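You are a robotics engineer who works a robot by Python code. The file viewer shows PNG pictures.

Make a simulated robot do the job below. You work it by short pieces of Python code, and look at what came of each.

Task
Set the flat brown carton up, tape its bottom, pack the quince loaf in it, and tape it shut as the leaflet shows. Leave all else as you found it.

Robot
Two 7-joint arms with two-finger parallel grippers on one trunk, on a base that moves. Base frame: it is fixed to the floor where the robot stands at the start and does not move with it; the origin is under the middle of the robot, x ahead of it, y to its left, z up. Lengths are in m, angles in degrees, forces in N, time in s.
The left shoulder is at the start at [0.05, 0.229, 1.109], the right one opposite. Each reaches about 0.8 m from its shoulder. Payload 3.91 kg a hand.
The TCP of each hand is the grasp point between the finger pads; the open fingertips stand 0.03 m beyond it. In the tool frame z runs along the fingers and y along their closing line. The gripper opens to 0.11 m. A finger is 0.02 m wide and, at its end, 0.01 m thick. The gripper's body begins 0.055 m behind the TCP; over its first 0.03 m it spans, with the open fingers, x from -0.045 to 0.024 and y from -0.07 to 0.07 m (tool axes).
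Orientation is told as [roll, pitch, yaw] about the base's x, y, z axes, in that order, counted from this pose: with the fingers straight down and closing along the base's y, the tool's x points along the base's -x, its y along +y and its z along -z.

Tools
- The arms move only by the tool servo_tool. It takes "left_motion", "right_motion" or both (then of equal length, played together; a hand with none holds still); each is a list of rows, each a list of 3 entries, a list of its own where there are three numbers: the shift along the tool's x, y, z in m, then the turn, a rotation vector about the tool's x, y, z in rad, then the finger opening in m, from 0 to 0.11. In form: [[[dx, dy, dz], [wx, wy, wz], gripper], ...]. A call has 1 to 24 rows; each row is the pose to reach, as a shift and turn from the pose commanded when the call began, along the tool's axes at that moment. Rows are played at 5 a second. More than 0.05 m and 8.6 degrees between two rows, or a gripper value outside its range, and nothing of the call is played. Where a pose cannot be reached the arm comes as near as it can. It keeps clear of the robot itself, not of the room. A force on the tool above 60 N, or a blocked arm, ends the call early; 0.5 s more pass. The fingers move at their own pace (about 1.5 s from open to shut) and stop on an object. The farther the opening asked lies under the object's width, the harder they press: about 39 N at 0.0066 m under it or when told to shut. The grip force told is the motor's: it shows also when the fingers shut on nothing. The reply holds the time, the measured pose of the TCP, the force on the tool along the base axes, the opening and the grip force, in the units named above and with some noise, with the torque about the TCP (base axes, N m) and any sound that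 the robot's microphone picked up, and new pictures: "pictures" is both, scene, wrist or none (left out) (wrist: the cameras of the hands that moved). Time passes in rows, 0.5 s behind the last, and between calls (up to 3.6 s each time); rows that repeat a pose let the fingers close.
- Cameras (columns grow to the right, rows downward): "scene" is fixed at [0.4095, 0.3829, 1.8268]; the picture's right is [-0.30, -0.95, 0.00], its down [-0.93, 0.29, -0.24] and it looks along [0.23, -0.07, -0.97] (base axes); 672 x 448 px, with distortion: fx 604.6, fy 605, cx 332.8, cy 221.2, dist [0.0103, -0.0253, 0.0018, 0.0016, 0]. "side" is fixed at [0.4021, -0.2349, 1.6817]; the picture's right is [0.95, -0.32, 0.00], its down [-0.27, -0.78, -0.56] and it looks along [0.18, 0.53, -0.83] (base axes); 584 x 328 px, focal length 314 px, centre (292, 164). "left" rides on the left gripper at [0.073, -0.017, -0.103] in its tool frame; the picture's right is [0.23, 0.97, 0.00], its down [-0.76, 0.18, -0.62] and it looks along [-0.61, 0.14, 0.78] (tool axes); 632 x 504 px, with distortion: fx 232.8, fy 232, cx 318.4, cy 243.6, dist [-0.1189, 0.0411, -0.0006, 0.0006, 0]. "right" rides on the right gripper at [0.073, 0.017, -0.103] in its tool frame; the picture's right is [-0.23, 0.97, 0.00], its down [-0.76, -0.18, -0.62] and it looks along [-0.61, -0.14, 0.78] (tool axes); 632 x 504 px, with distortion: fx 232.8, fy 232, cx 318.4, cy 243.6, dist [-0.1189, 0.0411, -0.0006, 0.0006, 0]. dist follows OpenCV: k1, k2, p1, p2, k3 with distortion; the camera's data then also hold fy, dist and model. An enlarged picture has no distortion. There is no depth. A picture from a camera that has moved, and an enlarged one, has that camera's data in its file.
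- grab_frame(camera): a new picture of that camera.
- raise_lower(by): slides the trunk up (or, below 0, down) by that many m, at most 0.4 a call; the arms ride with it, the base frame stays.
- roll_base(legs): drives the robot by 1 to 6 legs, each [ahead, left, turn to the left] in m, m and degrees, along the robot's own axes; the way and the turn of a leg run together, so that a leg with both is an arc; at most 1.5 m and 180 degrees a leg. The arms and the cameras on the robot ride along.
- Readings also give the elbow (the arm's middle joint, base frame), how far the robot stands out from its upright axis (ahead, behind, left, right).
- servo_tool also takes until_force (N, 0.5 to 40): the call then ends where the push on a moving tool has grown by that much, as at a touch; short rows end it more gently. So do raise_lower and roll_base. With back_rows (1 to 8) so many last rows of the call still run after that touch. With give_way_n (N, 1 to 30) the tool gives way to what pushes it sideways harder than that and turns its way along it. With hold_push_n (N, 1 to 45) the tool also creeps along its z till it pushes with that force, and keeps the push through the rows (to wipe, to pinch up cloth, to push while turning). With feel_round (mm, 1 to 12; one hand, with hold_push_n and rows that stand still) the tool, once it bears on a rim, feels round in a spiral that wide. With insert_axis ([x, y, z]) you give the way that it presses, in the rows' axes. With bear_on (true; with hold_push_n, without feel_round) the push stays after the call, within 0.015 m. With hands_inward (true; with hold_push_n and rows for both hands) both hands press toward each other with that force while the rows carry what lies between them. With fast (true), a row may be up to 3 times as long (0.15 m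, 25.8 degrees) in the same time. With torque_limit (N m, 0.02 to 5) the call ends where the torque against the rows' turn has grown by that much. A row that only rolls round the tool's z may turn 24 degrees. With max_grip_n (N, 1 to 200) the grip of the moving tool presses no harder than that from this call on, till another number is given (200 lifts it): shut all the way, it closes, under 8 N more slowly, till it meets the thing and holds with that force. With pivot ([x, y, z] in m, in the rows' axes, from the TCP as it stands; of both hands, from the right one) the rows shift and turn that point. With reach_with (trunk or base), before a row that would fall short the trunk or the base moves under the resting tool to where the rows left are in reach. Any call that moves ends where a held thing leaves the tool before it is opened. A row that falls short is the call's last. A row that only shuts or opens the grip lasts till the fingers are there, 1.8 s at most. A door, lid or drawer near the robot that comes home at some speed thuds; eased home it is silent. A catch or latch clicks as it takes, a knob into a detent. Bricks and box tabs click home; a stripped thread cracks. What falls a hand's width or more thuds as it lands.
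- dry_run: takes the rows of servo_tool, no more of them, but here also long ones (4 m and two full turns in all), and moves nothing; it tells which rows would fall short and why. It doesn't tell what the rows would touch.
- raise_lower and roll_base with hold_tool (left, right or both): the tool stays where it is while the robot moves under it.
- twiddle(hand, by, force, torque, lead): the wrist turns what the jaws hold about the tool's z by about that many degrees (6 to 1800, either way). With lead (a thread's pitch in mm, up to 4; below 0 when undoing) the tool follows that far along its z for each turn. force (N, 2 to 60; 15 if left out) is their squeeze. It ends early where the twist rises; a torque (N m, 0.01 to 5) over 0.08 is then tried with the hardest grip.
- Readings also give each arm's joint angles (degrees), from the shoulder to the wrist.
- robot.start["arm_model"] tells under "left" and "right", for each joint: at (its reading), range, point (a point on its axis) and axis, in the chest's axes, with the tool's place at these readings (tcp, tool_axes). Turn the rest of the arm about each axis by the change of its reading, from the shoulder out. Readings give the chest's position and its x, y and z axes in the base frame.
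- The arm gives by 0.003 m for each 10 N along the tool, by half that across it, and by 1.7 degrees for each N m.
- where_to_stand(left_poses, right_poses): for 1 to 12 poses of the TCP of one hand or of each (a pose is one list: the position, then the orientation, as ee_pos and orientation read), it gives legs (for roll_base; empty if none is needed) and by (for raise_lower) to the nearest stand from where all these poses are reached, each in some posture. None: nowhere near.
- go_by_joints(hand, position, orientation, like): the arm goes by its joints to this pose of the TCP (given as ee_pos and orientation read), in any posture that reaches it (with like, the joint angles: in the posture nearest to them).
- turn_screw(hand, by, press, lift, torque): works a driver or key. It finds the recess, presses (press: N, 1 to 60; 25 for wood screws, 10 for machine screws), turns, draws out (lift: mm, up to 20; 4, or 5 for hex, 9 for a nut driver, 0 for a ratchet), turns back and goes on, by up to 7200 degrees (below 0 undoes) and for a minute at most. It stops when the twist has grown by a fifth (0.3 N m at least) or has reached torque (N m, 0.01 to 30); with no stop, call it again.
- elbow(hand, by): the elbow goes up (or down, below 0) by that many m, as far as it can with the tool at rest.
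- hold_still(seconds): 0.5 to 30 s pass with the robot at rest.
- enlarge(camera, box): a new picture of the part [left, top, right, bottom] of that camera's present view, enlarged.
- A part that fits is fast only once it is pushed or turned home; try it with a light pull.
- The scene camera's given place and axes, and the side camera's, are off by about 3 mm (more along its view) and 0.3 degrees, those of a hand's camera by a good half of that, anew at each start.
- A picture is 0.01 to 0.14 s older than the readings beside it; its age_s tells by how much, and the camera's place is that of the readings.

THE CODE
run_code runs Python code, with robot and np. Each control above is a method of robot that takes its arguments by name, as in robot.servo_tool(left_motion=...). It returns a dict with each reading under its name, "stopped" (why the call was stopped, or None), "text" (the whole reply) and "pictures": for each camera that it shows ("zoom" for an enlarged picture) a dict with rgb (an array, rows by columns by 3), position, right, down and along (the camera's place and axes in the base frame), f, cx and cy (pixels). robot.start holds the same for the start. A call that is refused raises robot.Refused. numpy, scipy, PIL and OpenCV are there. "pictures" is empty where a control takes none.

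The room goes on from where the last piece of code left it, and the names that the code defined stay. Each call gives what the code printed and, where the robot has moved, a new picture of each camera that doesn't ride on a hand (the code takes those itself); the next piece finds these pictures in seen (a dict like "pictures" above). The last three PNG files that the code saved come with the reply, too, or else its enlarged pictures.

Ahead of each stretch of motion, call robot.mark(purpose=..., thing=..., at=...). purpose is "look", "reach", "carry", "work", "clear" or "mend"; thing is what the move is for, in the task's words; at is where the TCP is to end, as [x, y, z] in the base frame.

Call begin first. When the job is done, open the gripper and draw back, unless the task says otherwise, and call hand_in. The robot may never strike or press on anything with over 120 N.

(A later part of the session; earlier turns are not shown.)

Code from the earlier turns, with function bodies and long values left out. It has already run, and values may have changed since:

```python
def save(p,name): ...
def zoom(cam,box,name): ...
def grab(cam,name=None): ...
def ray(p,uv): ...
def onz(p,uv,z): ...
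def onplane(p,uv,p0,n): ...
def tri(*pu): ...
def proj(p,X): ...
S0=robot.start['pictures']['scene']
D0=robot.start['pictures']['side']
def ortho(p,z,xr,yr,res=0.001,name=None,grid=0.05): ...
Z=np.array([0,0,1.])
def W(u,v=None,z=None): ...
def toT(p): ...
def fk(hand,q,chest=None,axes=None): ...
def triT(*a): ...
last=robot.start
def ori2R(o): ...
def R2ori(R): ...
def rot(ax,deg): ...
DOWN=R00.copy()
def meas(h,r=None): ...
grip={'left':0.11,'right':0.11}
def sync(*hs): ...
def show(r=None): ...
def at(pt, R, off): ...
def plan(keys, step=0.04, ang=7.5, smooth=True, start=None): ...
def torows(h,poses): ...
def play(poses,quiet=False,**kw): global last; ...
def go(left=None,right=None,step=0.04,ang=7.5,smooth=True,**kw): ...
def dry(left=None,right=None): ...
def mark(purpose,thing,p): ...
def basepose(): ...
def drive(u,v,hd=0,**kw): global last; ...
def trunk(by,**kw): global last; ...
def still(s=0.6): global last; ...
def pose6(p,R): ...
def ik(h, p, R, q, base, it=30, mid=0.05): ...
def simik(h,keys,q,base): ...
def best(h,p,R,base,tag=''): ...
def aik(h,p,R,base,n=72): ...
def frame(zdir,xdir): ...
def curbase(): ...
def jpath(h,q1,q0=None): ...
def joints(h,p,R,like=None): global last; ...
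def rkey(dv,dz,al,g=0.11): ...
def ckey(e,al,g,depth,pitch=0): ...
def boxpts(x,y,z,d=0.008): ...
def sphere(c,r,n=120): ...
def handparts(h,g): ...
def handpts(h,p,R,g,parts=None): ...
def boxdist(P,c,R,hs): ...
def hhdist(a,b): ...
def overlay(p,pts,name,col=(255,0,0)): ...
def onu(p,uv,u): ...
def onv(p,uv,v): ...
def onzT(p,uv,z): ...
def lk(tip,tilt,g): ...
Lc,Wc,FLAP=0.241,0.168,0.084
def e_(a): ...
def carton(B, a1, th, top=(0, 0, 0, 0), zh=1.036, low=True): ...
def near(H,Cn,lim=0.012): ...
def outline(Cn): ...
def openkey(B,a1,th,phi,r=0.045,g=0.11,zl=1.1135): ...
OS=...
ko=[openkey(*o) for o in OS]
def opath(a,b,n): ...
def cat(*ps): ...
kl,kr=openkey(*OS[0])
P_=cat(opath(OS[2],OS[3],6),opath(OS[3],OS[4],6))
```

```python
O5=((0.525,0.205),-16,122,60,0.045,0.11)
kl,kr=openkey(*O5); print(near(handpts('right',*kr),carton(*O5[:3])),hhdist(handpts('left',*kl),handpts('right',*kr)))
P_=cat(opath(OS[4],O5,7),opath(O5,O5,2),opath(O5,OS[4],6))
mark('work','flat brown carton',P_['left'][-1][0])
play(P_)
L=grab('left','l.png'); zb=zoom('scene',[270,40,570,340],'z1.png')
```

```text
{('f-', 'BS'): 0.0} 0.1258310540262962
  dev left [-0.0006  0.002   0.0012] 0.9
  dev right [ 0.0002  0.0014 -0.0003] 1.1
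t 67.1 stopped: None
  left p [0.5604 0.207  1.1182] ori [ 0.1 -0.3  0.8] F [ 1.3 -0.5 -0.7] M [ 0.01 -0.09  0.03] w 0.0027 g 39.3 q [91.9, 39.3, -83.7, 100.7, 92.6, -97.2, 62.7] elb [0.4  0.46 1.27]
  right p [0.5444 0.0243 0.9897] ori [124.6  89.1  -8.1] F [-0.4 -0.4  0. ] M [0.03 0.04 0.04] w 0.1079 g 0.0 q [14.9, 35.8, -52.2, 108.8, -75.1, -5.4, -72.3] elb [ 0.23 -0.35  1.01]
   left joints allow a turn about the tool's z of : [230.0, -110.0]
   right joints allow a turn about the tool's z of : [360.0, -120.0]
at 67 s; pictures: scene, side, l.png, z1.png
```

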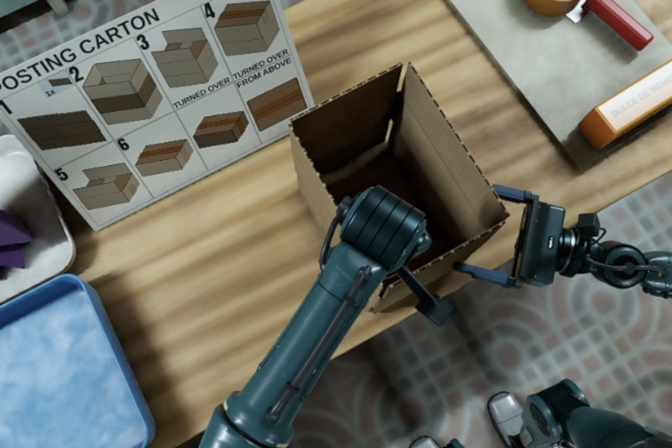

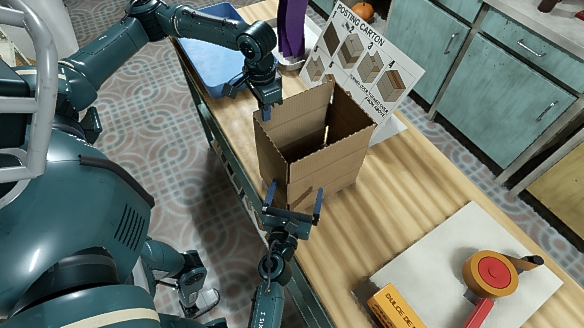

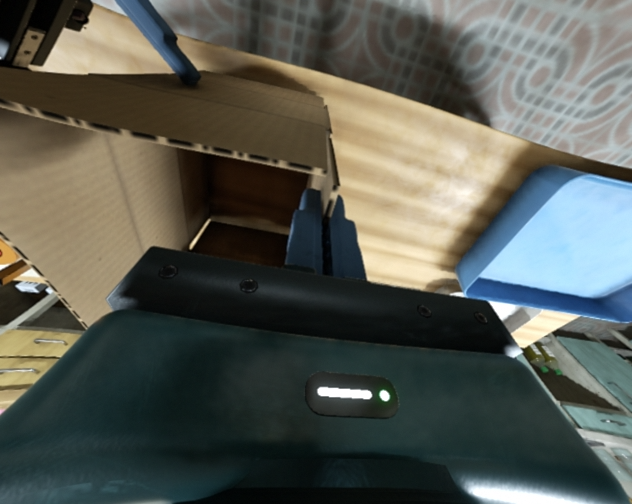

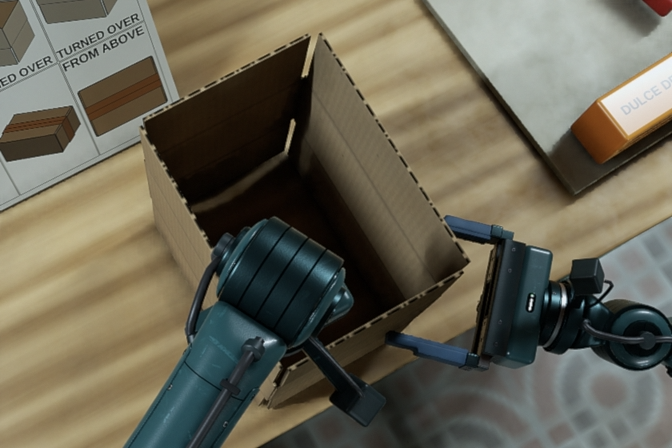

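```python
def track(h,poses,q=None,base=None,every=3):
    q=np.array(last[h+'_joint angles'] if q is None else q,float); base=base or curbase(); out=[]
    for i,(p,R,g) in enumerate(poses):
        Q,m,E=aik(h,p,R,base,180)
        if not len(Q): print(i,'NONE',np.round(p,3)); continue
        c=((Q-q)**2*np.array([3,3,2,1,1,1,1])).sum(1)+np.maximum(0,20-m)**2*0.3; j=c.argmin(); jump=np.abs(Q[j]-q).max(); q=Q[j]; out.append(q)
        if i%every==0 or i==len(poses)-1 or jump>30: print(i,np.round(p,3),q.round(0),'m',round(m[j]),'jump',round(jump),'elb',E[j].round(2))
    return q
def tipkey(c,R,g): return (at(c,R,(0,0,0.03)),R,g)
RS=lambda lean: rot('u',lean)@rot('z',90)@DOWN
p,R=meas('right')
kR=[(p-0.05*R[:,2]+[0,0,0.02],R,0.11),((0.56,-0.08,1.10),rot('z',15)@rot('v',30)@frame((1,0,0),(0,-0.7,0.7)),0.11),((0.58,-0.03,1.19),rot('v',-25)@RS(15),0.11),tipkey((0.565,0.078,1.14),RS(15),0.11)]
PR=plan({'right':kR})
Cn=carton((0.525,0.206),0,90)
pl,Rl=meas('left')
for k in PR['right']: print(near(handpts('right',*k),Cn,0.015),round(hhdist(handpts('left',pl+[0.085,0,0],Rl,0),handpts('right',*k)),3),end='|')
print(); track('right',PR['right']); r=dry(right=kR); print({k:v for k,v in r.items() if k not in('text','pictures')})
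print([onzT(zb,uv,1.122) for uv in ((141,124),(318,34),(468,263))])
```

```text
{} 0.206|{} 0.22|{} 0.215|{} 0.205|{} 0.196|{} 0.188|{} 0.182|{} 0.178|{} 0.175|{} 0.174|{} 0.172|{} 0.169|{} 0.166|{} 0.164|{} 0.164|{} 0.164|{} 0.164|{} 0.164|{} 0.163|{} 0.161|{} 0.158|{} 0.154|{} 0.138|{} 0.114|{} 0.086|{} 0.056|
0 [0.522 0.003 1.   ] [ 13.  42. -52. 115. -75.  -7. -70.] m 29 jump 6 elb [ 0.21 -0.37  1.03]
3 [ 0.515 -0.033  1.028] [ 17.  52. -58. 126. -46. -23. -83.] m 18 jump 12 elb [ 0.22 -0.41  1.07]
6 [ 0.532 -0.06   1.055] [ 23.  53. -56. 133. -18. -41. -88.] m 11 jump 8 elb [ 0.23 -0.42  1.08]
9 [ 0.551 -0.076  1.082] [ 29.  48. -50. 136.   4. -62. -89.] m 8 jump 7 elb [ 0.26 -0.4   1.07]
12 [ 0.563 -0.079  1.11 ] [ 39.  40. -45. 134.  20. -83. -81.] m 10 jump 6 elb [ 0.31 -0.37  1.08]
15 [ 0.571 -0.071  1.145] [ 49.  32. -40. 128.  34. -99. -68.] m 16 jump 5 elb [ 0.36 -0.33  1.09]
18 [ 0.577 -0.054  1.176] [  57.   23.  -36.  119.   44. -111.  -52.] m 4 jump 5 elb [ 0.4  -0.29  1.12]
21 [ 0.58 -0.03  1.19] [  62.   18.  -35.  110.   54. -114.  -34.] m 1 jump 6 elb [ 0.42 -0.26  1.13]
24 [0.57  0.039 1.178] [  71.   10.  -45.   93.   68. -114.  -24.] m 1 jump 6 elb [ 0.44 -0.22  1.17]
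25 [0.565 0.07  1.169] [  73.    6.  -48.   86.   73. -112.  -21.] m 3 jump 7 elb [ 0.45 -0.2   1.18]
every row is in reach
{'stopped': None, 'every row is in reach': ''}
[array([0.7628, 0.2094, 1.122 ]), array([0.7652, 0.0374, 1.122 ]), array([0.5319, 0.0317, 1.122 ])]
at 67 s; pictures: scene, side
```

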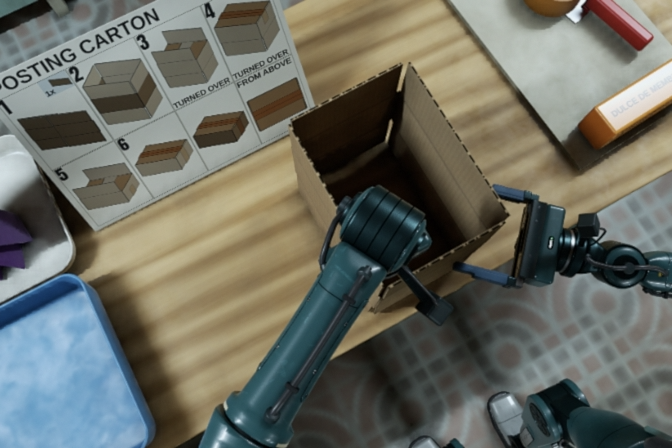

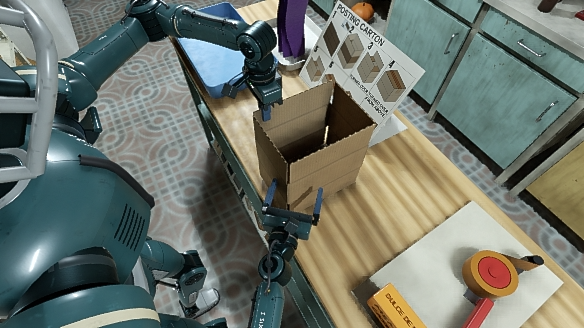

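```python
sync()
PR=plan({'right':kR}); n=len(PR['right'])
def pad(l,n): return list(l)+[l[-1]]*(n-len(l))
RLh=rot('z',0.5)@DOWN
a=np.array([0.561,0.2065,1.115]); b=np.array([0.644,0.207,1.115])
PL=[(a,RLh,0),(a,RLh,0),(a,RLh,0.016),(a,RLh,0.016),(a,RLh,0.016)]+[(a+(b-a)*s,RLh,0.016) for s in np.linspace(0,1,8)[1:]]+[(b,RLh,0.016),(b,RLh,0)]
mark('reach','flat brown carton',kR[-1][0])
play({'left':pad(PL,n),'right':PR['right']})
L=grab('left','l.png'); R_=grab('right','r.png')
```

```text
dev left [-0.0019 -0.0022 -0.0011] 0.4
  dev right [-0.0024 -0.0007 -0.0012] 0.4
t 73.2 stopped: None
  left p [0.6421 0.2048 1.1139] ori [-0.1  0.4  0.5] F [-0.1 -0.5  0.6] M [-0.03 -0.04 -0.02] w 0.0024 g 38.8 q [92.0, 29.4, -85.0, 76.7, 90.8, -96.4, 48.3] elb [0.43 0.41 1.27]
  right p [0.5626 0.0696 1.1678] ori [  0.4 -14.8  89.9] F [ 0.7 -0.   0.4] M [ 0.03  0.   -0.01] w 0.108 g 0.1 q [83.0, 12.5, -63.3, 86.3, 86.2, -100.6, -18.6] elb [ 0.45 -0.23  1.23]
   left joints allow a turn about the tool's z of : [220.0, -120.0]
   right joints allow a turn about the tool's z of : [190.0, -150.0]
at 73 s; pictures: scene, side, l.png, r.png
```

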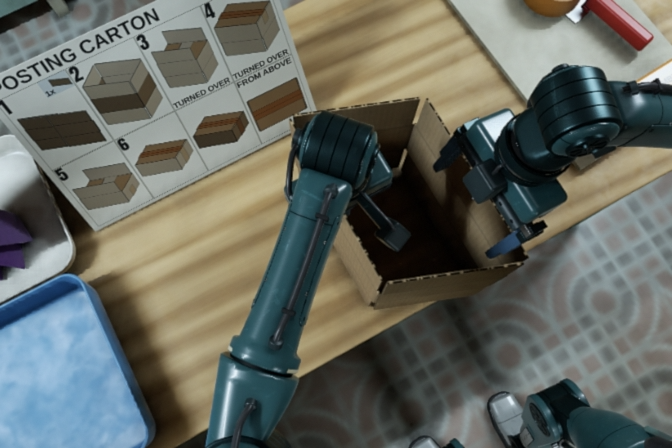

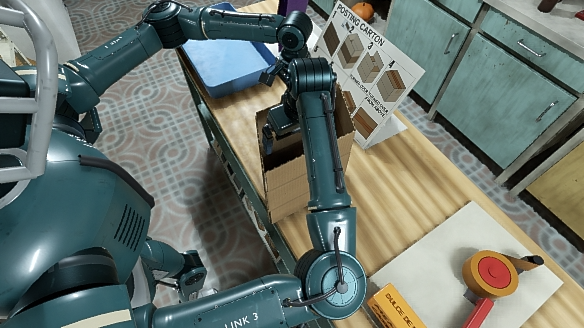

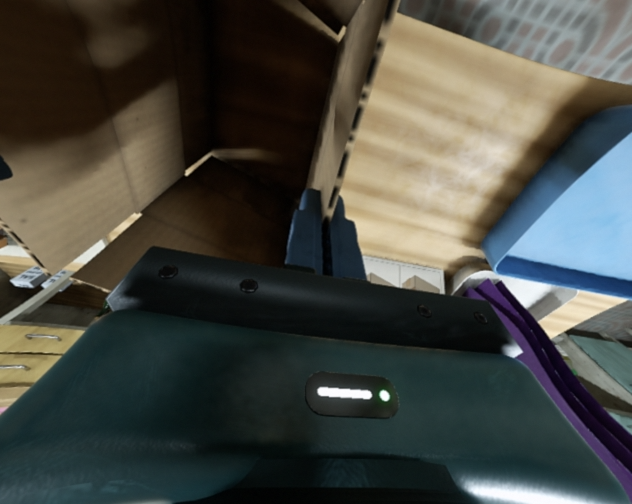

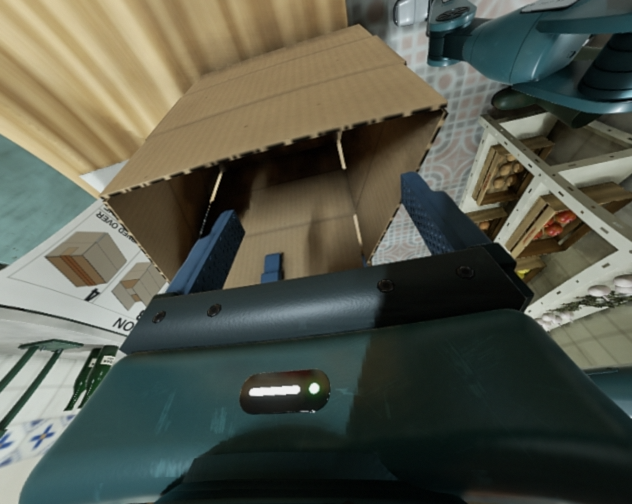

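```python
mark('reach','flat brown carton',meas('right')[0])
drive(0.19,-0.04,0,hold_tool='both'); show()
S=grab('scene'); R_=grab('right','r.png'); zb=zoom('scene',[270,40,570,340],'z1.png')
```

```text
base [ 0.1928 -0.0401 -0.2   ]
t 76.6 stopped: None
  left p [0.648  0.2026 1.1139] ori [-0.3  0.4  0.2] F [-0.6  0.1  0.7] M [-0.01 -0.05 -0.04] w 0.0024 g 39.2 q [91.4, 52.7, -83.8, 103.4, 93.0, -97.0, 51.3] elb [0.45 0.42 1.27]
  right p [0.5671 0.0681 1.1693] ori [  0.3 -14.9  90.2] F [ 0.   0.2 -0.4] M [ 0.04 -0.07 -0.01] w 0.108 g 0.1 q [83.1, 0.5, -65.9, 93.8, 84.3, -99.4, 0.2] elb [ 0.55 -0.25  1.23]
at 77 s; pictures: scene, side, r.png, z1.png
```

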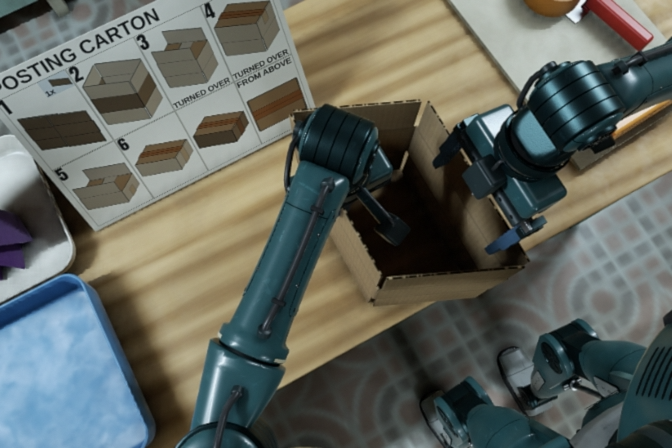

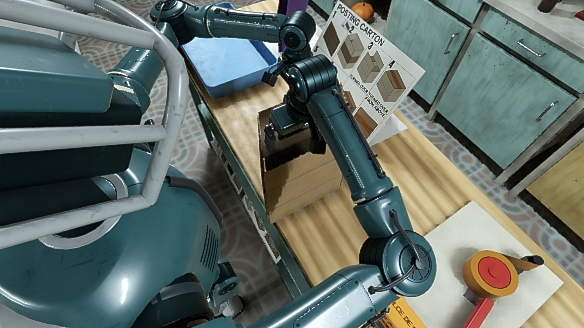

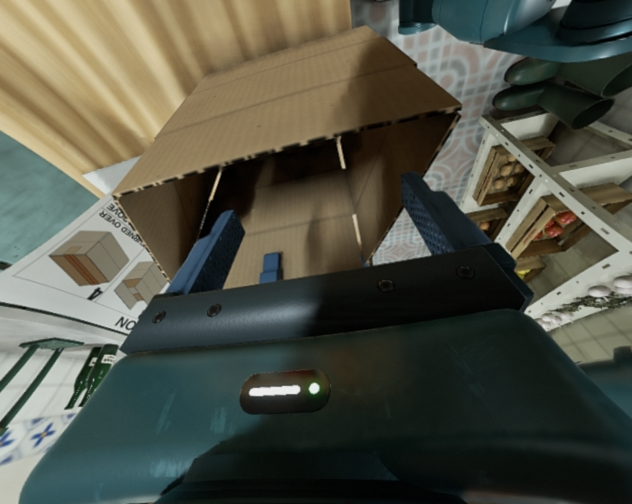

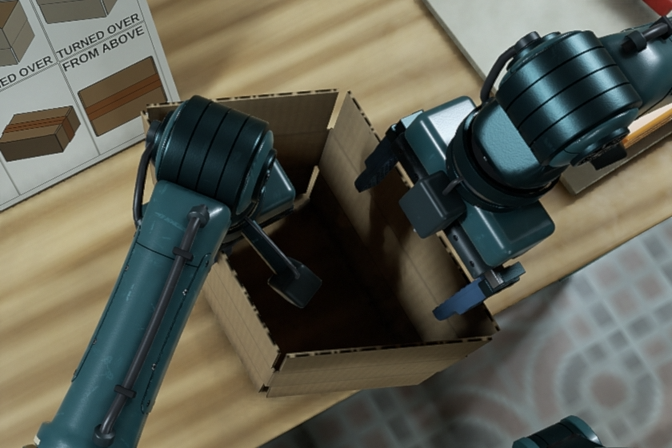

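```python
zr=zoom('right',[90,0,490,300],'z2.png')
print('NR top',triT((R_,(462,108)),(zb,(498,331))),'FR top',triT((R_,(113,196)),(zb,(349,92))),'NR bot',triT((R_,(367,26)),(zb,(420,385))))
print([onzT(zb,uv,1.117) for uv in ((287,354),(492,338),(336,91),(148,106))],onzT(zb,(278,350),1.121),onzT(zb,(143,113),1.121))
print('NL top',triT((zb,(278,350)),(seen['side'],(259,112))))
```

```text
NR top (array([0.4745, 0.0408, 1.122 ]), [0.001, 0.001]) FR top (array([0.7054, 0.0416, 1.1225]), [0.0005, 0.0005]) NR bot (array([0.4679, 0.0448, 0.8418]), [0.0044, 0.0044])
[array([0.5366, 0.1957, 1.117 ]), array([0.4711, 0.0456, 1.117 ]), array([0.7137, 0.0485, 1.117 ]), array([0.7767, 0.1961, 1.117 ])] [0.5423 0.201  1.121 ] [0.7713 0.2033 1.121 ]
NL top (array([0.5423, 0.2011, 1.1216]), [0.0001, 0.0001])
at 77 s; pictures: z2.png
```

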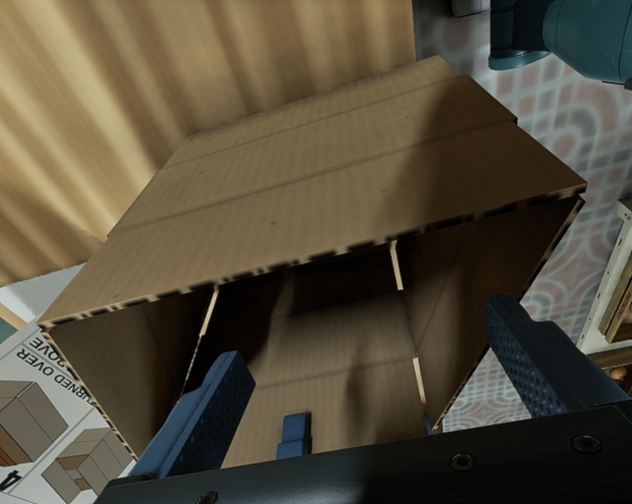

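```python
sync()
UB,VB,ZH=0.539,0.2015,1.033
def pinchkey(phi,g,r=0.056,v=0.088,lean=10):
    R=rot('v',phi)@RS(lean); return tipkey((UB+r*np.sin(np.radians(phi)),v,ZH+r*np.cos(np.radians(phi))),R,g)
k0=[tipkey((0.527,0.088,1.135),RS(11),0.11),tipkey((0.525,0.090,1.09),RS(10),0.11)]
k1=[pinchkey(0,0.0)]
k2=[pinchkey(a,0.0) for a in (10,20,30,40,50,55)]
HL=handpts('left',*meas('left'),0)
for k in k0: print(near(handpts('right',*k),carton((UB,VB),0,66.5,zh=1.037)))
for a,k in zip((0,10,20,30,40,50,55),k1+k2):
    print(a,near(handpts('right',*k),carton((UB,VB),0,90,(0,0,0,a),zh=1.037)),round(hhdist(HL,handpts('right',*k)),3))
track('right',k0+k1+k2,every=1); dry(right=k0+k1+k2)
```

```text
{}
{('f+', 'BSf'): 0.0105}
0 {('f+', 'BSf'): -0.0016, ('f-', 'BSf'): -0.0016} 0.045
10 {('f+', 'BSf'): -0.0016, ('f-', 'BSf'): -0.0016} 0.037
20 {('f+', 'BSf'): -0.0016, ('f-', 'BSf'): -0.0016} 0.018
30 {('f+', 'BSf'): -0.0016, ('f-', 'BSf'): -0.0016} 0.015
40 {('f+', 'BSf'): -0.0016, ('f-', 'BSf'): -0.0016, ('body', 'TLf'): 0.0086} 0.016
50 {('f+', 'BSf'): -0.0016, ('f-', 'BSf'): -0.0016, ('body', 'TLf'): 0.005} 0.018
55 {('f+', 'BSf'): -0.0016, ('f-', 'BSf'): -0.0016, ('body', 'TLf'): -0.0002} 0.024
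0 [0.527 0.082 1.164] [  85.   -4.  -68.   96.   85. -101.    8.] m 14 jump 8 elb [ 0.55 -0.23  1.24]
1 [0.525 0.085 1.12 ] [ 81.  -3. -74.  97.  82. -97.   8.] m 18 jump 5 elb [ 0.55 -0.24  1.22]
2 [0.539 0.083 1.119] [ 82.  -3. -74.  95.  82. -97.   5.] m 18 jump 3 elb [ 0.55 -0.24  1.22]
3 [0.554 0.083 1.117] [ 80.  -3. -72.  86.  89. -98.  -1.] m 17 jump 9 elb [ 0.55 -0.24  1.21]
4 [0.568 0.083 1.113] [  80.   -5.  -72.   76.   97. -100.   -7.] m 15 jump 11 elb [ 0.54 -0.23  1.21]
5 [0.582 0.083 1.107] [  79.   -7.  -71.   63.  103. -103.  -13.] m 12 jump 12 elb [ 0.54 -0.21  1.21]
6 [0.594 0.083 1.099] [  79.  -12.  -72.   49.  109. -107.  -20.] m 8 jump 15 elb [ 0.54 -0.19  1.21]
7 [0.605 0.083 1.088] [  80.  -20.  -73.   27.  113. -114.  -29.] m 1 jump 21 elb [ 0.52 -0.15  1.21]
8 NONE [0.609 0.083 1.082]
right hand would fall short: row 9 (row 9: joint 2, 6 at its end (1 is at the shoulder); short by 0.003 m and 2.0 degrees; no clear posture reaches the last pose from here; it does with the base 0.1 m ahead and 0.0 to the left; it does with the tool turned by [1.0, -30.0, -3.0] degrees about the base axes; with reach_with the robot looks for a place from which the rows are in reach)
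at 77 s; pictures: scene, side
```

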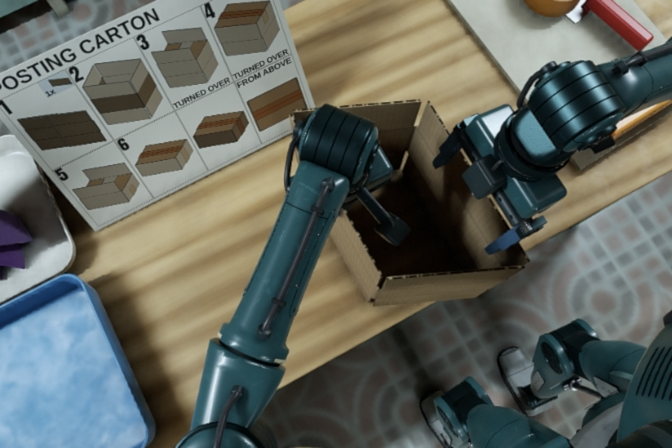

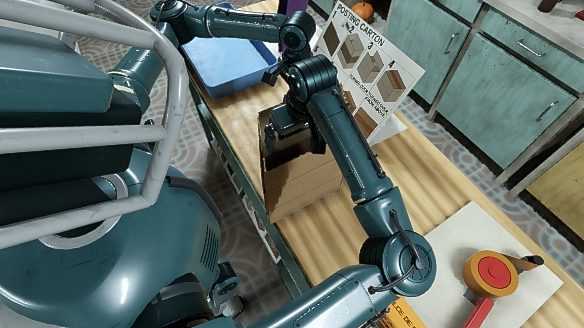

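```python
mark('reach','flat brown carton',k1[0][0])
P_=plan({'right':k0},step=0.02)
a=k0[-1]; b=k1[0]
P_['right']+=[(a[0]+(b[0]-a[0])*s,b[1],0.11*(1-s)) for s in np.linspace(0,1,10)[1:]]+[b]
play(P_)
k2=[pinchkey(a,0.0) for a in np.arange(4,47,4.2)]
mark('work','flat brown carton',k2[-1][0])
play({'right':k2})
L=grab('left','l.png'); R_=grab('right','r.png')
```

```text
t 79.9 stopped: None
  left p [0.648  0.2029 1.1142] ori [-0.3  0.4  0.4] F [1.6 0.8 0.9] M [-0.   -0.01  0.13] w 0.0024 g 38.5 q [91.3, 52.6, -83.9, 103.3, 92.8, -96.8, 51.4] elb [0.45 0.42 1.27]
  right p [0.5386 0.0824 1.1184] ori [  0.3 -10.1  90.2] F [-1.3 -0.4  0.9] M [0.03 0.11 0.05] w 0.0027 g 39.8 q [82.6, -1.9, -75.2, 95.9, 83.2, -95.6, 5.6] elb [ 0.54 -0.24  1.23]
   right joints allow a turn about the tool's z of : [170.0, -170.0]
t 82.6 stopped: None
  left p [0.6479 0.203  1.1144] ori [-0.2  0.4  0.5] F [ 2.4 -0.5  0.4] M [-0.03 -0.06  0.11] w 0.0024 g 39.6 q [91.4, 52.7, -83.8, 103.3, 92.9, -96.9, 51.4] elb [0.45 0.43 1.27]
  right p [0.5996 0.0831 1.0928] ori [46.7 -6.9 83.2] F [-0.6  1.1  3.8] M [-0.17  0.07  0.19] w 0.0027 g 39.0 q [79.9, -15.2, -75.1, 37.7, 115.0, -110.5, -25.6] elb [ 0.53 -0.17  1.21]
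   right joints allow a turn about the tool's z of : [200.0, -140.0]
at 83 s; pictures: scene, side, l.png, r.png
```

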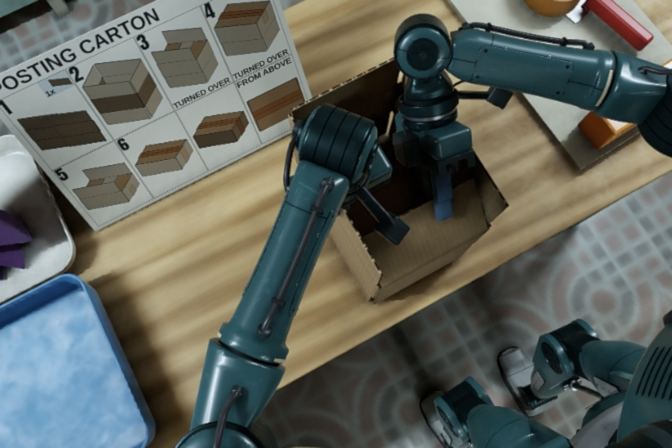

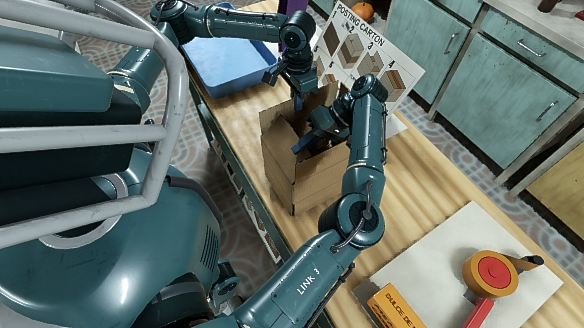

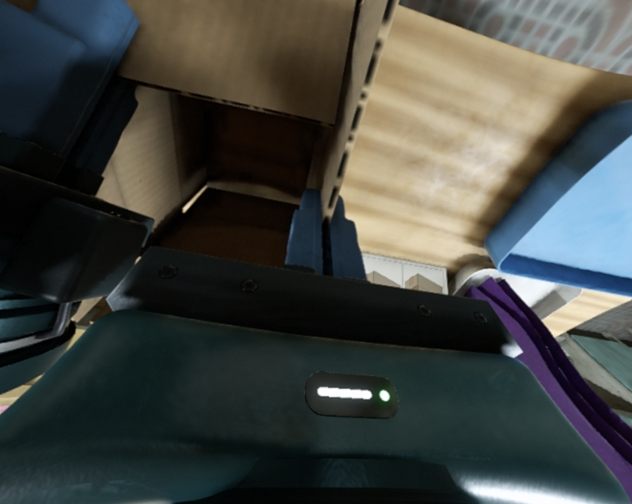

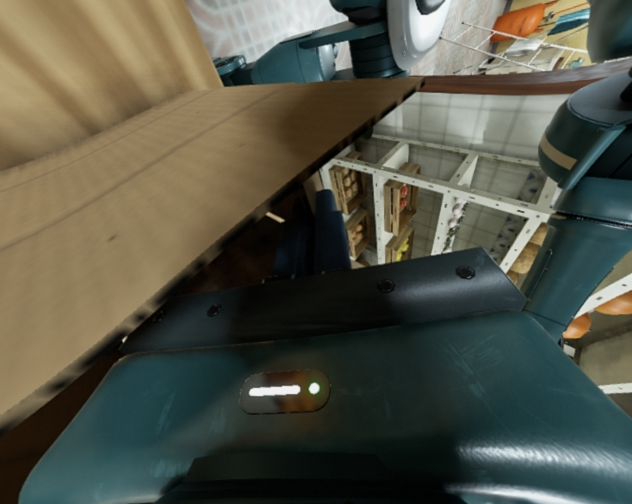

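```python
def pushkey(phi,pitch,g,r=0.056,v=0.088,lean=10,far=False,uh=None,zh=None):
    s=-1 if far else 1; uh=(UB+0.240 if far else UB) if uh is None else uh; zh=ZH if zh is None else zh
    R=rot('v',s*pitch)@RS(lean); a=np.radians(phi); k=np.clip((phi-80)/25,0,1)
    c=np.array([uh+s*(r*np.sin(a)+0.0015*np.cos(a)),v,zh+r*np.cos(a)+0.0015*np.sin(a)])
    c[0]-=s*0.003*np.cos(a)
    return (at(c,R,(0,s*(g/2+0.007*k),0.03-0.001*k)),R,g)
seq=[(47,46,0.012),(49,46,0.024),(52,44,0.036),(57,38,0.04),(63,31,0.04),(70,24,0.04),(78,17,0.04,0.056,0.089),(86,10,0.04,0.055,0.09,9.5),(95,4,0.04,0.054,0.091,9),(104,0,0.04,0.053,0.092,8.5),(113,0,0.04,0.051,0.093,8),(122,0,0.04,0.049,0.094,8),(130,0,0.04,0.047,0.094,8),(138,0,0.04,0.045,0.094,8),(145,0,0.04,0.043,0.094,8),(150,0,0.04,0.042,0.094,8)]
ks=[pushkey(*s) for s in seq]
for s,k in zip(seq,ks):
    print(s[0],near(handpts('right',*k),carton((UB,VB),0,90,(0,0,0,s[0]),zh=1.037),0.008),round(hhdist(HL,handpts('right',*k)),3))
dry(right=ks)
```

```text
47 {('f+', 'BSf'): -0.0001, ('body', 'TLf'): 0.005} 0.018
49 {('f+', 'BSf'): -0.0002, ('body', 'TLf'): 0.005} 0.019
52 {('f+', 'BSf'): -0.0003, ('body', 'TLf'): 0.005} 0.02
57 {('f+', 'BSf'): -0.0007, ('body', 'TLf'): 0.005} 0.019
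63 {('f+', 'BSf'): -0.001, ('body', 'TLf'): 0.0073} 0.018
70 {('f+', 'BSf'): -0.0013} 0.018
78 {('f+', 'BSf'): -0.0016} 0.018
86 {('f+', 'BSf'): -0.0015} 0.017
95 {('f+', 'BSf'): -0.0016} 0.016
104 {('f+', 'BSf'): -0.0014} 0.015
113 {('f+', 'BSf'): -0.0015} 0.013
122 {('f+', 'BSf'): -0.0013} 0.017
130 {('f+', 'BSf'): -0.0015} 0.019
138 {('f+', 'BSf'): -0.0011, ('body', 'TLf'): 0.0075} 0.023
145 {('f+', 'BSf'): -0.0009, ('body', 'TLf'): 0.0064} 0.026
150 {('f+', 'BSf'): -0.0012, ('body', 'TLf'): 0.0059} 0.028
every row is in reach
at 83 s; pictures: scene, side
```

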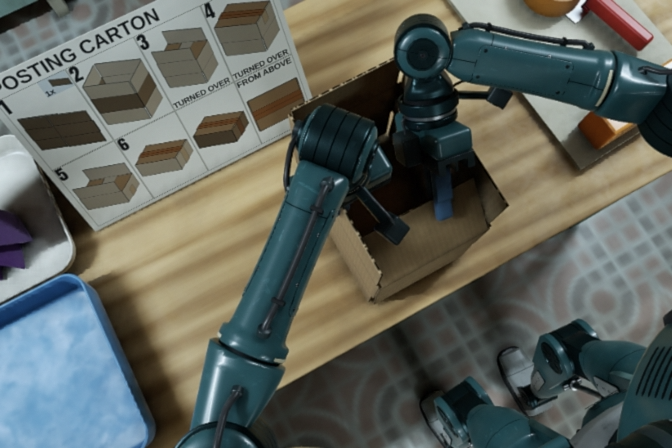

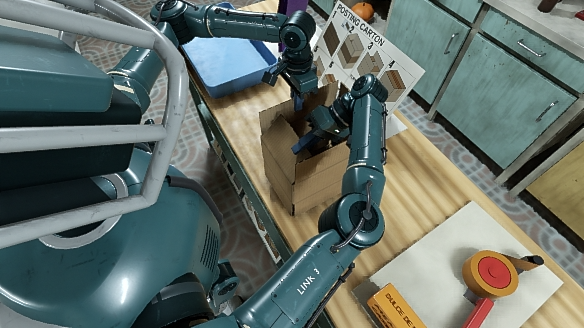

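```python
mark('work','flat brown carton',ks[13][0])
play({'right':ks[:14]},until_force=15)
L=grab('left','l0.png')
if not last['stopped']:
    kb=[ks[10],ks[7],tipkey((0.64,0.088,1.10),RS(12),0.08),tipkey((0.68,0.085,1.135),RS(15),0.11)]
    mark('reach','flat brown carton',kb[-1][0])
    go(right=kb,step=0.02)
    L=grab('left','l.png'); R_=grab('right','r.png')
```

```text
dev right [ 0.0012 -0.0006  0.0016] 0.4
t 86.6 stopped: None
  left p [0.6476 0.2029 1.1148] ori [ 0.2  0.4 -0.3] F [-0.9  1.9  0.3] M [ 0.19 -0.02 -0.19] w 0.0024 g 39.0 q [91.5, 52.6, -84.0, 103.5, 92.7, -97.2, 51.0] elb [0.45 0.42 1.27]
  right p [0.5985 0.0893 1.0309] ori [ 0.  -7.6 90. ] F [ 1.5 -2.1  3.7] M [-0.1   0.03  0.09] w 0.0405 g 0.1 q [83.0, -3.4, -89.6, 80.6, 83.7, -82.2, -6.3] elb [ 0.55 -0.23  1.22]
   right joints allow a turn about the tool's z of : [180.0, -160.0]
t 89.2 stopped: None
  left p [0.648  0.2025 1.1148] ori [-0.2  0.3  0.1] F [-0.7  0.   0.9] M [0.01 0.01 0.03] w 0.0024 g 38.9 q [91.3, 52.7, -83.9, 103.4, 92.8, -96.8, 51.3] elb [0.45 0.42 1.27]
  right p [0.6811 0.0774 1.1637] ori [  0.2 -15.1  90.1] F [ 0.  -0.9 -0.1] M [-0.03  0.02  0.  ] w 0.11 g 0.1 q [92.9, -3.2, -77.0, 64.1, 92.9, -88.9, -22.3] elb [ 0.55 -0.23  1.28]
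   right joints allow a turn about the tool's z of : [190.0, -150.0]
at 89 s; pictures: scene, side, l0.png, l.png, r.png
```

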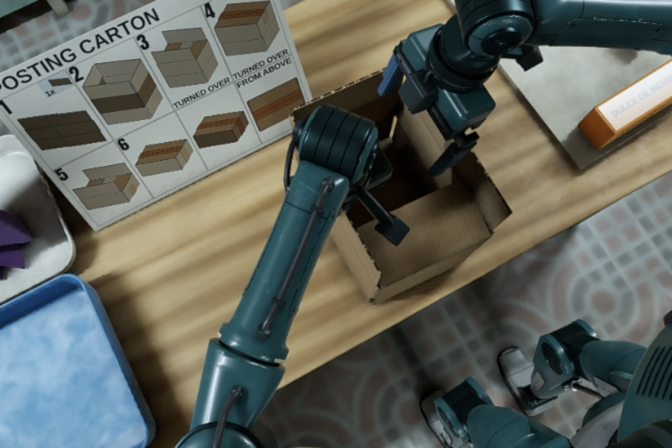

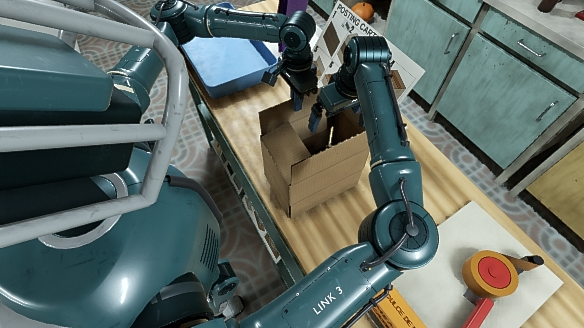

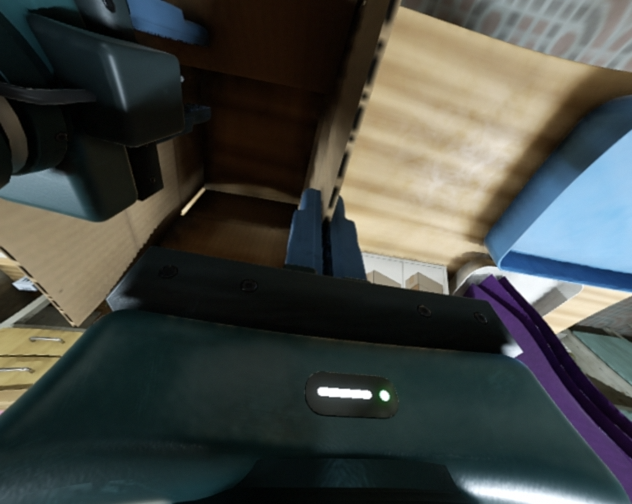

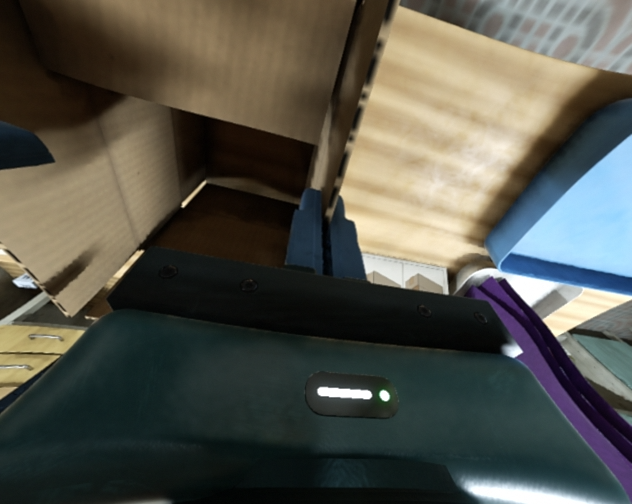

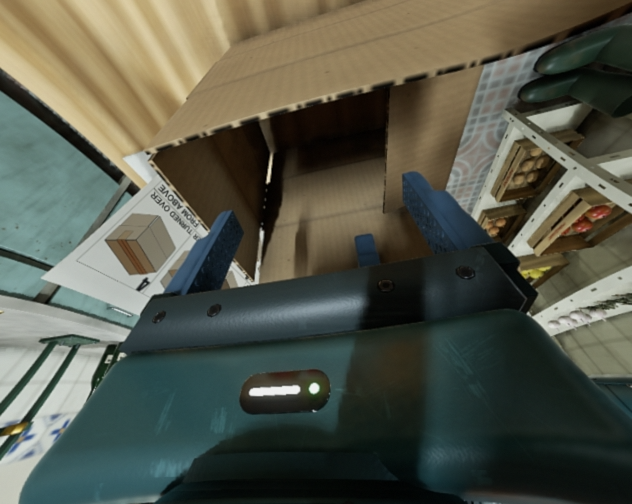

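```python
S=seen['scene']; D=seen['side']
t,e=triT((L,(318,145)),(R_,(384,212))); print('near flap tip left',t,e,np.degrees(np.arctan2(t[0]-UB,t[2]-ZH)))
print('FR top',triT((R_,(145,151)),(L,(68,315))),'TS right',onzT(R_,(152,162),1.117),'NR top',triT((S,(511,212)),(D,(292,167))))
seq=[(-6,5,0.11,0.068,0.085,15),(5,5,0.11,0.068,0.085,15),(20,3,0.11,0.066,0.085,15),(40,0,0.11,0.062,0.086,14),(60,0,0.11,0.058,0.087,12),(80,0,0.11,0.058,0.088,11)]
ks=[pushkey(*s,far=True,uh=0.772) for s in seq]
ka=(ks[0][0]+[0,0,0.035],ks[0][1],0.11)
for k in [ka]+ks: print(k[0],round(hhdist(HL,handpts('right',*k)),3))
dry(right=[ka]+ks)
```

```text
near flap tip left [0.618  0.1938 1.0563] [0.0002, 0.0002] 73.57533763944735
FR top (array([0.7663, 0.0273, 1.1222]), [0.0012, 0.0012]) TS right [0.7738 0.0375 1.117 ] NR top (array([0.5356, 0.0242, 1.1171]), [0.0002, 0.0002])
[0.7233 0.0772 1.1595] 0.038
[0.7233 0.0772 1.1245] 0.036
[0.7103 0.0772 1.1249] 0.03
[0.6944 0.0772 1.1216] 0.029
[0.6783 0.0787 1.1106] 0.026
[0.6675 0.0808 1.0926] 0.02
[0.6601 0.0823 1.074 ] 0.02
every row is in reach
at 89 s; pictures: scene, side
```

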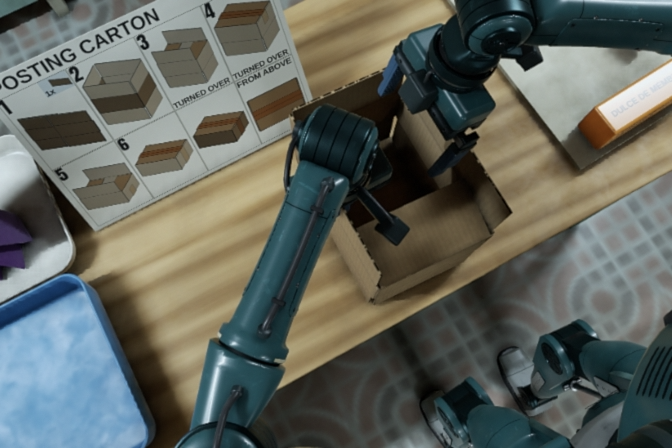

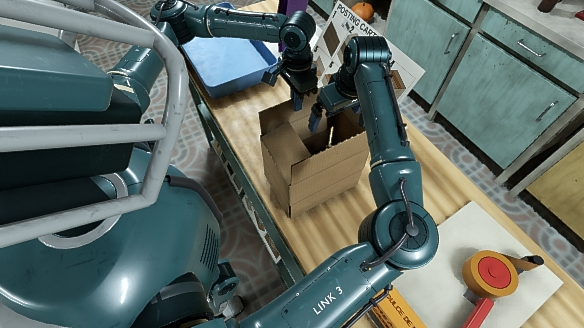

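```python
seq=[(-9,5,0.11,0.068,0.085,15),(5,5,0.11,0.068,0.085,15),(20,3,0.11,0.066,0.085,15),(40,0,0.11,0.062,0.086,14),(60,0,0.11,0.059,0.087,12),(78,0,0.11,0.059,0.088,11)]
ks=[pushkey(*s,far=True,uh=0.773) for s in seq]+[tipkey((0.658,0.088,1.032),RS(11),0.11)]
ka=(ks[0][0]+[0,0,0.035],ks[0][1],0.11)
mark('reach','flat brown carton',ks[0][0])
go(right=[ka,ks[0]],step=0.02,quiet=True)
mark('work','flat brown carton',ks[-1][0])
go(right=ks[1:],step=0.006,until_force=16)
L=grab('left','l.png'); R_=grab('right','r.png')
```

```text
t 95.1 stopped: stopped in row 19 (right hand): the force on the tool changed by as much as was asked; the commanded pose now lies on the row's line, as far along as the tool got
  left p [0.6478 0.2029 1.1147] ori [-0.3  0.4 -0.3] F [ 0.1 -0.4  0.8] M [-0.02  0.06 -0.13] w 0.0024 g 39.4 q [91.3, 52.8, -83.8, 103.3, 93.0, -96.8, 50.5] elb [0.45 0.42 1.27]
  right p [0.6631 0.0821 1.0894] ori [ -1.3 -11.1  89.9] F [0.4 0.4 2.2] M [-0.   -0.17  0.  ] w 0.11 g 0.1 q [87.9, -3.2, -84.2, 69.5, 88.1, -84.0, -17.5] elb [ 0.55 -0.24  1.25]
   right joints allow a turn about the tool's z of : [190.0, -150.0]
   stopped in row 19 (right hand) : the force on the tool changed by as much as was asked; the commanded pose now lies on the row's line, as far along as the tool got
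at 95 s; pictures: scene, side, l.png, r.png
```

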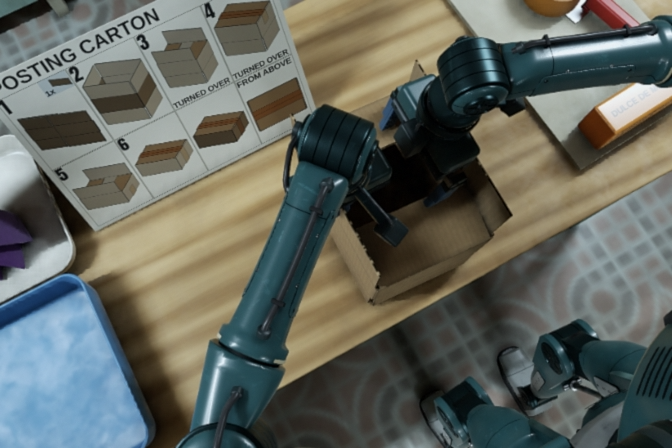

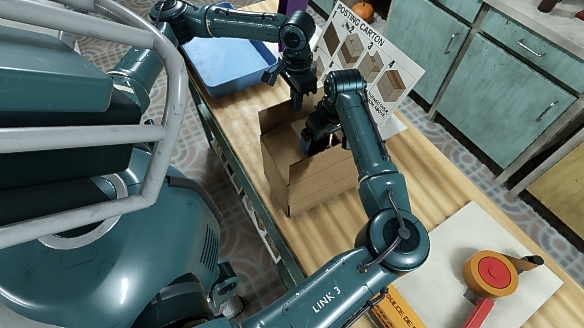

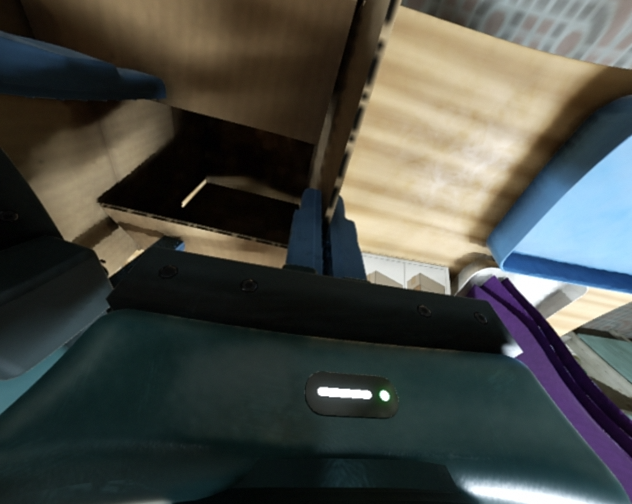

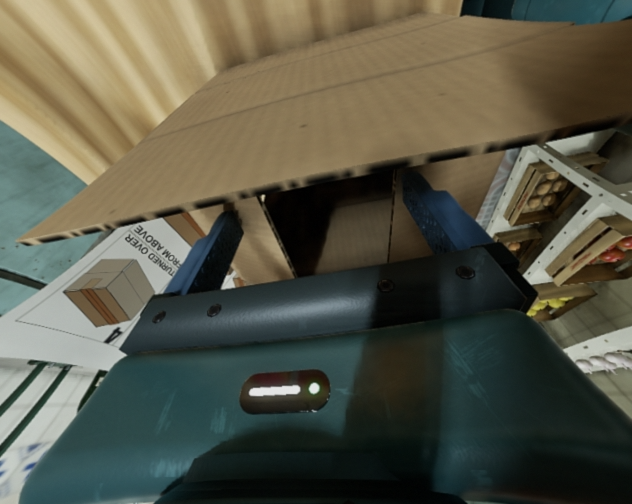

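```python
za=zoom('side',[260,75,380,175],'z1.png'); zb=zoom('left',[60,120,380,300],'z2.png'); zc=zoom('scene',[280,40,480,220],'z3.png')
```

```text
at 95 s; pictures: z1.png, z2.png, z3.png
```

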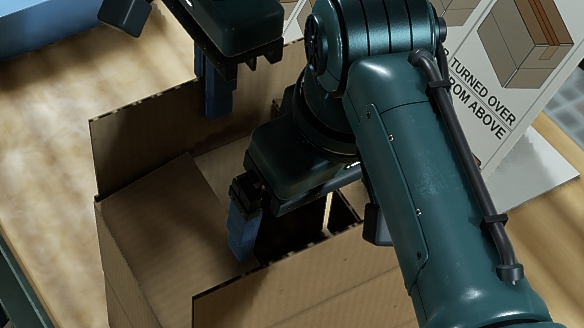

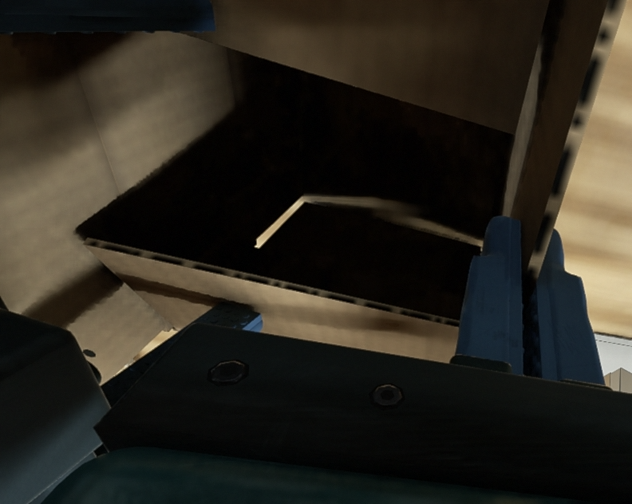

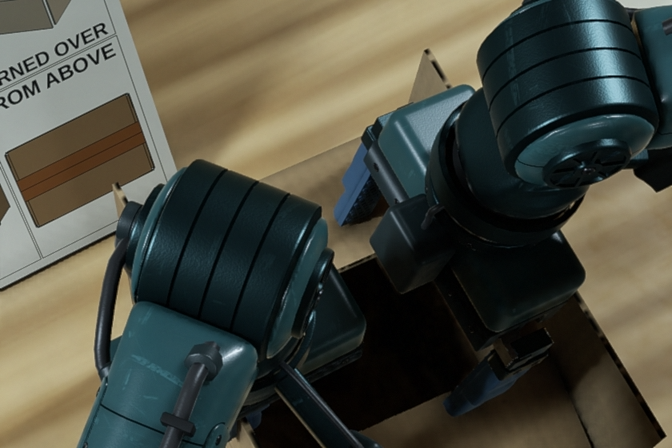

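```python
k=tipkey((0.660,0.088,1.032),RS(11),0.11)
mark('work','flat brown carton',k[0])
go(right=[k],step=0.004,until_force=18)
L=grab('left','l.png'); za=zoom('side',[250,75,390,225],'z1.png')
```

```text
dev right [-0.0005  0.0002  0.0026] 0.6
t 97.1 stopped: None
  left p [0.6469 0.2035 1.1141] ori [-0.2  0.4 -0.3] F [-1.   0.2  3.1] M [ 0.05 -0.01 -0.09] w 0.0024 g 38.4 q [91.3, 52.8, -83.9, 103.5, 92.9, -96.9, 50.6] elb [0.45 0.42 1.27]
  right p [0.6595 0.0825 1.064 ] ori [  0.5 -10.7  90.1] F [1.5 0.2 7.3] M [-0.04 -0.16 -0.07] w 0.1099 g 0.2 q [85.1, -3.6, -85.0, 68.3, 87.5, -83.1, -18.9] elb [ 0.55 -0.23  1.24]
   right joints allow a turn about the tool's z of : [190.0, -150.0]
at 97 s; pictures: scene, side, l.png, z1.png
```

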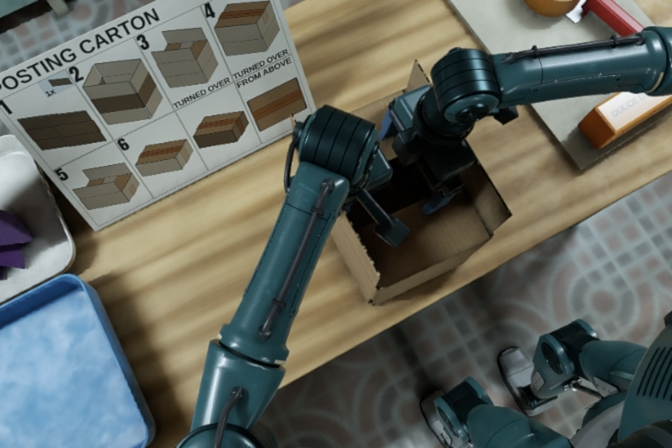

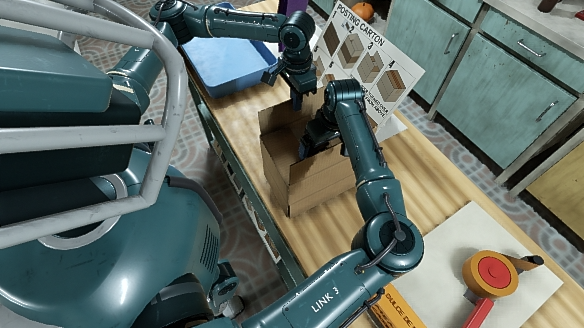

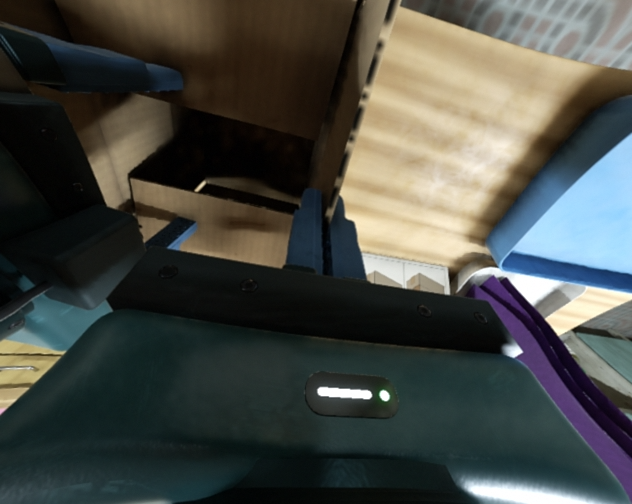

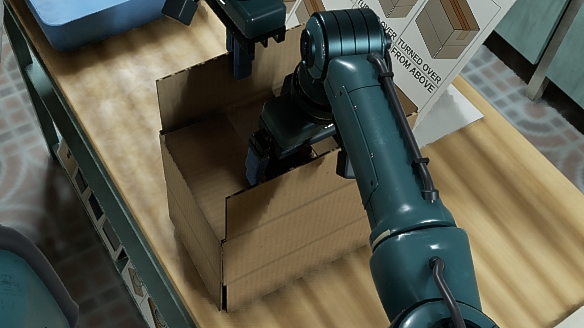

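```python
ZL=1.037; VB=0.2025
def longkey(phi,lean,g,r,u,side='left',vh=None,zh=None):
    s=-1 if side=='left' else 1; zh=ZL if zh is None else zh; vh=(VB if side=='left' else VB-0.170) if vh is None else vh
    R=rot('u',s*lean)@DOWN; a=np.radians(phi)
    c=np.array([u,vh+s*(r*np.sin(a)-0.0015*np.cos(a)),zh+r*np.cos(a)+0.0015*np.sin(a)])
    k=np.clip((phi+lean-85)/25,0,1)
    return (at(c,R,(0,-s*(g/2+0.0075*k),0.03-0.001*k)),R,g)
seq=[(-2,0,0.012,0.048,0.647),(-3,3,0.026,0.06,0.642),(-3,10,0.036,0.068,0.637),(3,16,0.036,0.068,0.637),(10,21,0.036,0.067,0.637),(20,26,0.036,0.066,0.637),(30,30,0.036,0.065,0.637),(45,34,0.032,0.063,0.637),(60,35,0.028,0.061,0.637),(75,35,0.028,0.059,0.637),(90,35,0.028,0.058,0.637)]
ks=[longkey(*s) for s in seq]
HR=handpts('right',*meas('right'),0.11)
for s,k in zip(seq,ks):
    Cn=carton((UB,VB),0,90,(max(s[0],0),90,0,90),zh=ZL)
    print(s[0],near(handpts('left',*k),Cn,0.005),near(HR,{'f':Cn['BLf']}),round(hhdist(HR,handpts('left',*k)),3))
dry(left=ks)
```

```text
-2 {('f+', 'BLf'): 0.0016} {} 0.019
-3 {('f+', 'BLf'): 0.003} {} 0.021
-3 {('f+', 'BLf'): 0.0035} {} 0.032
3 {('f+', 'BLf'): -0.0001} {} 0.035
10 {('f+', 'BLf'): -0.0001} {} 0.03
20 {('f+', 'BLf'): -0.0001} {} 0.023
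30 {('f+', 'BLf'): -0.0001} {} 0.016
45 {('f+', 'BLf'): -0.0001} {} 0.017
60 {('f+', 'BLf'): -0.0011} {} 0.019
75 {('f+', 'BLf'): -0.0013} {} 0.008
90 {('f+', 'BLf'): -0.0008, ('f+', 'BSf'): 0.0043} {} 0.003
every row is in reach
at 97 s; pictures: scene, side
```

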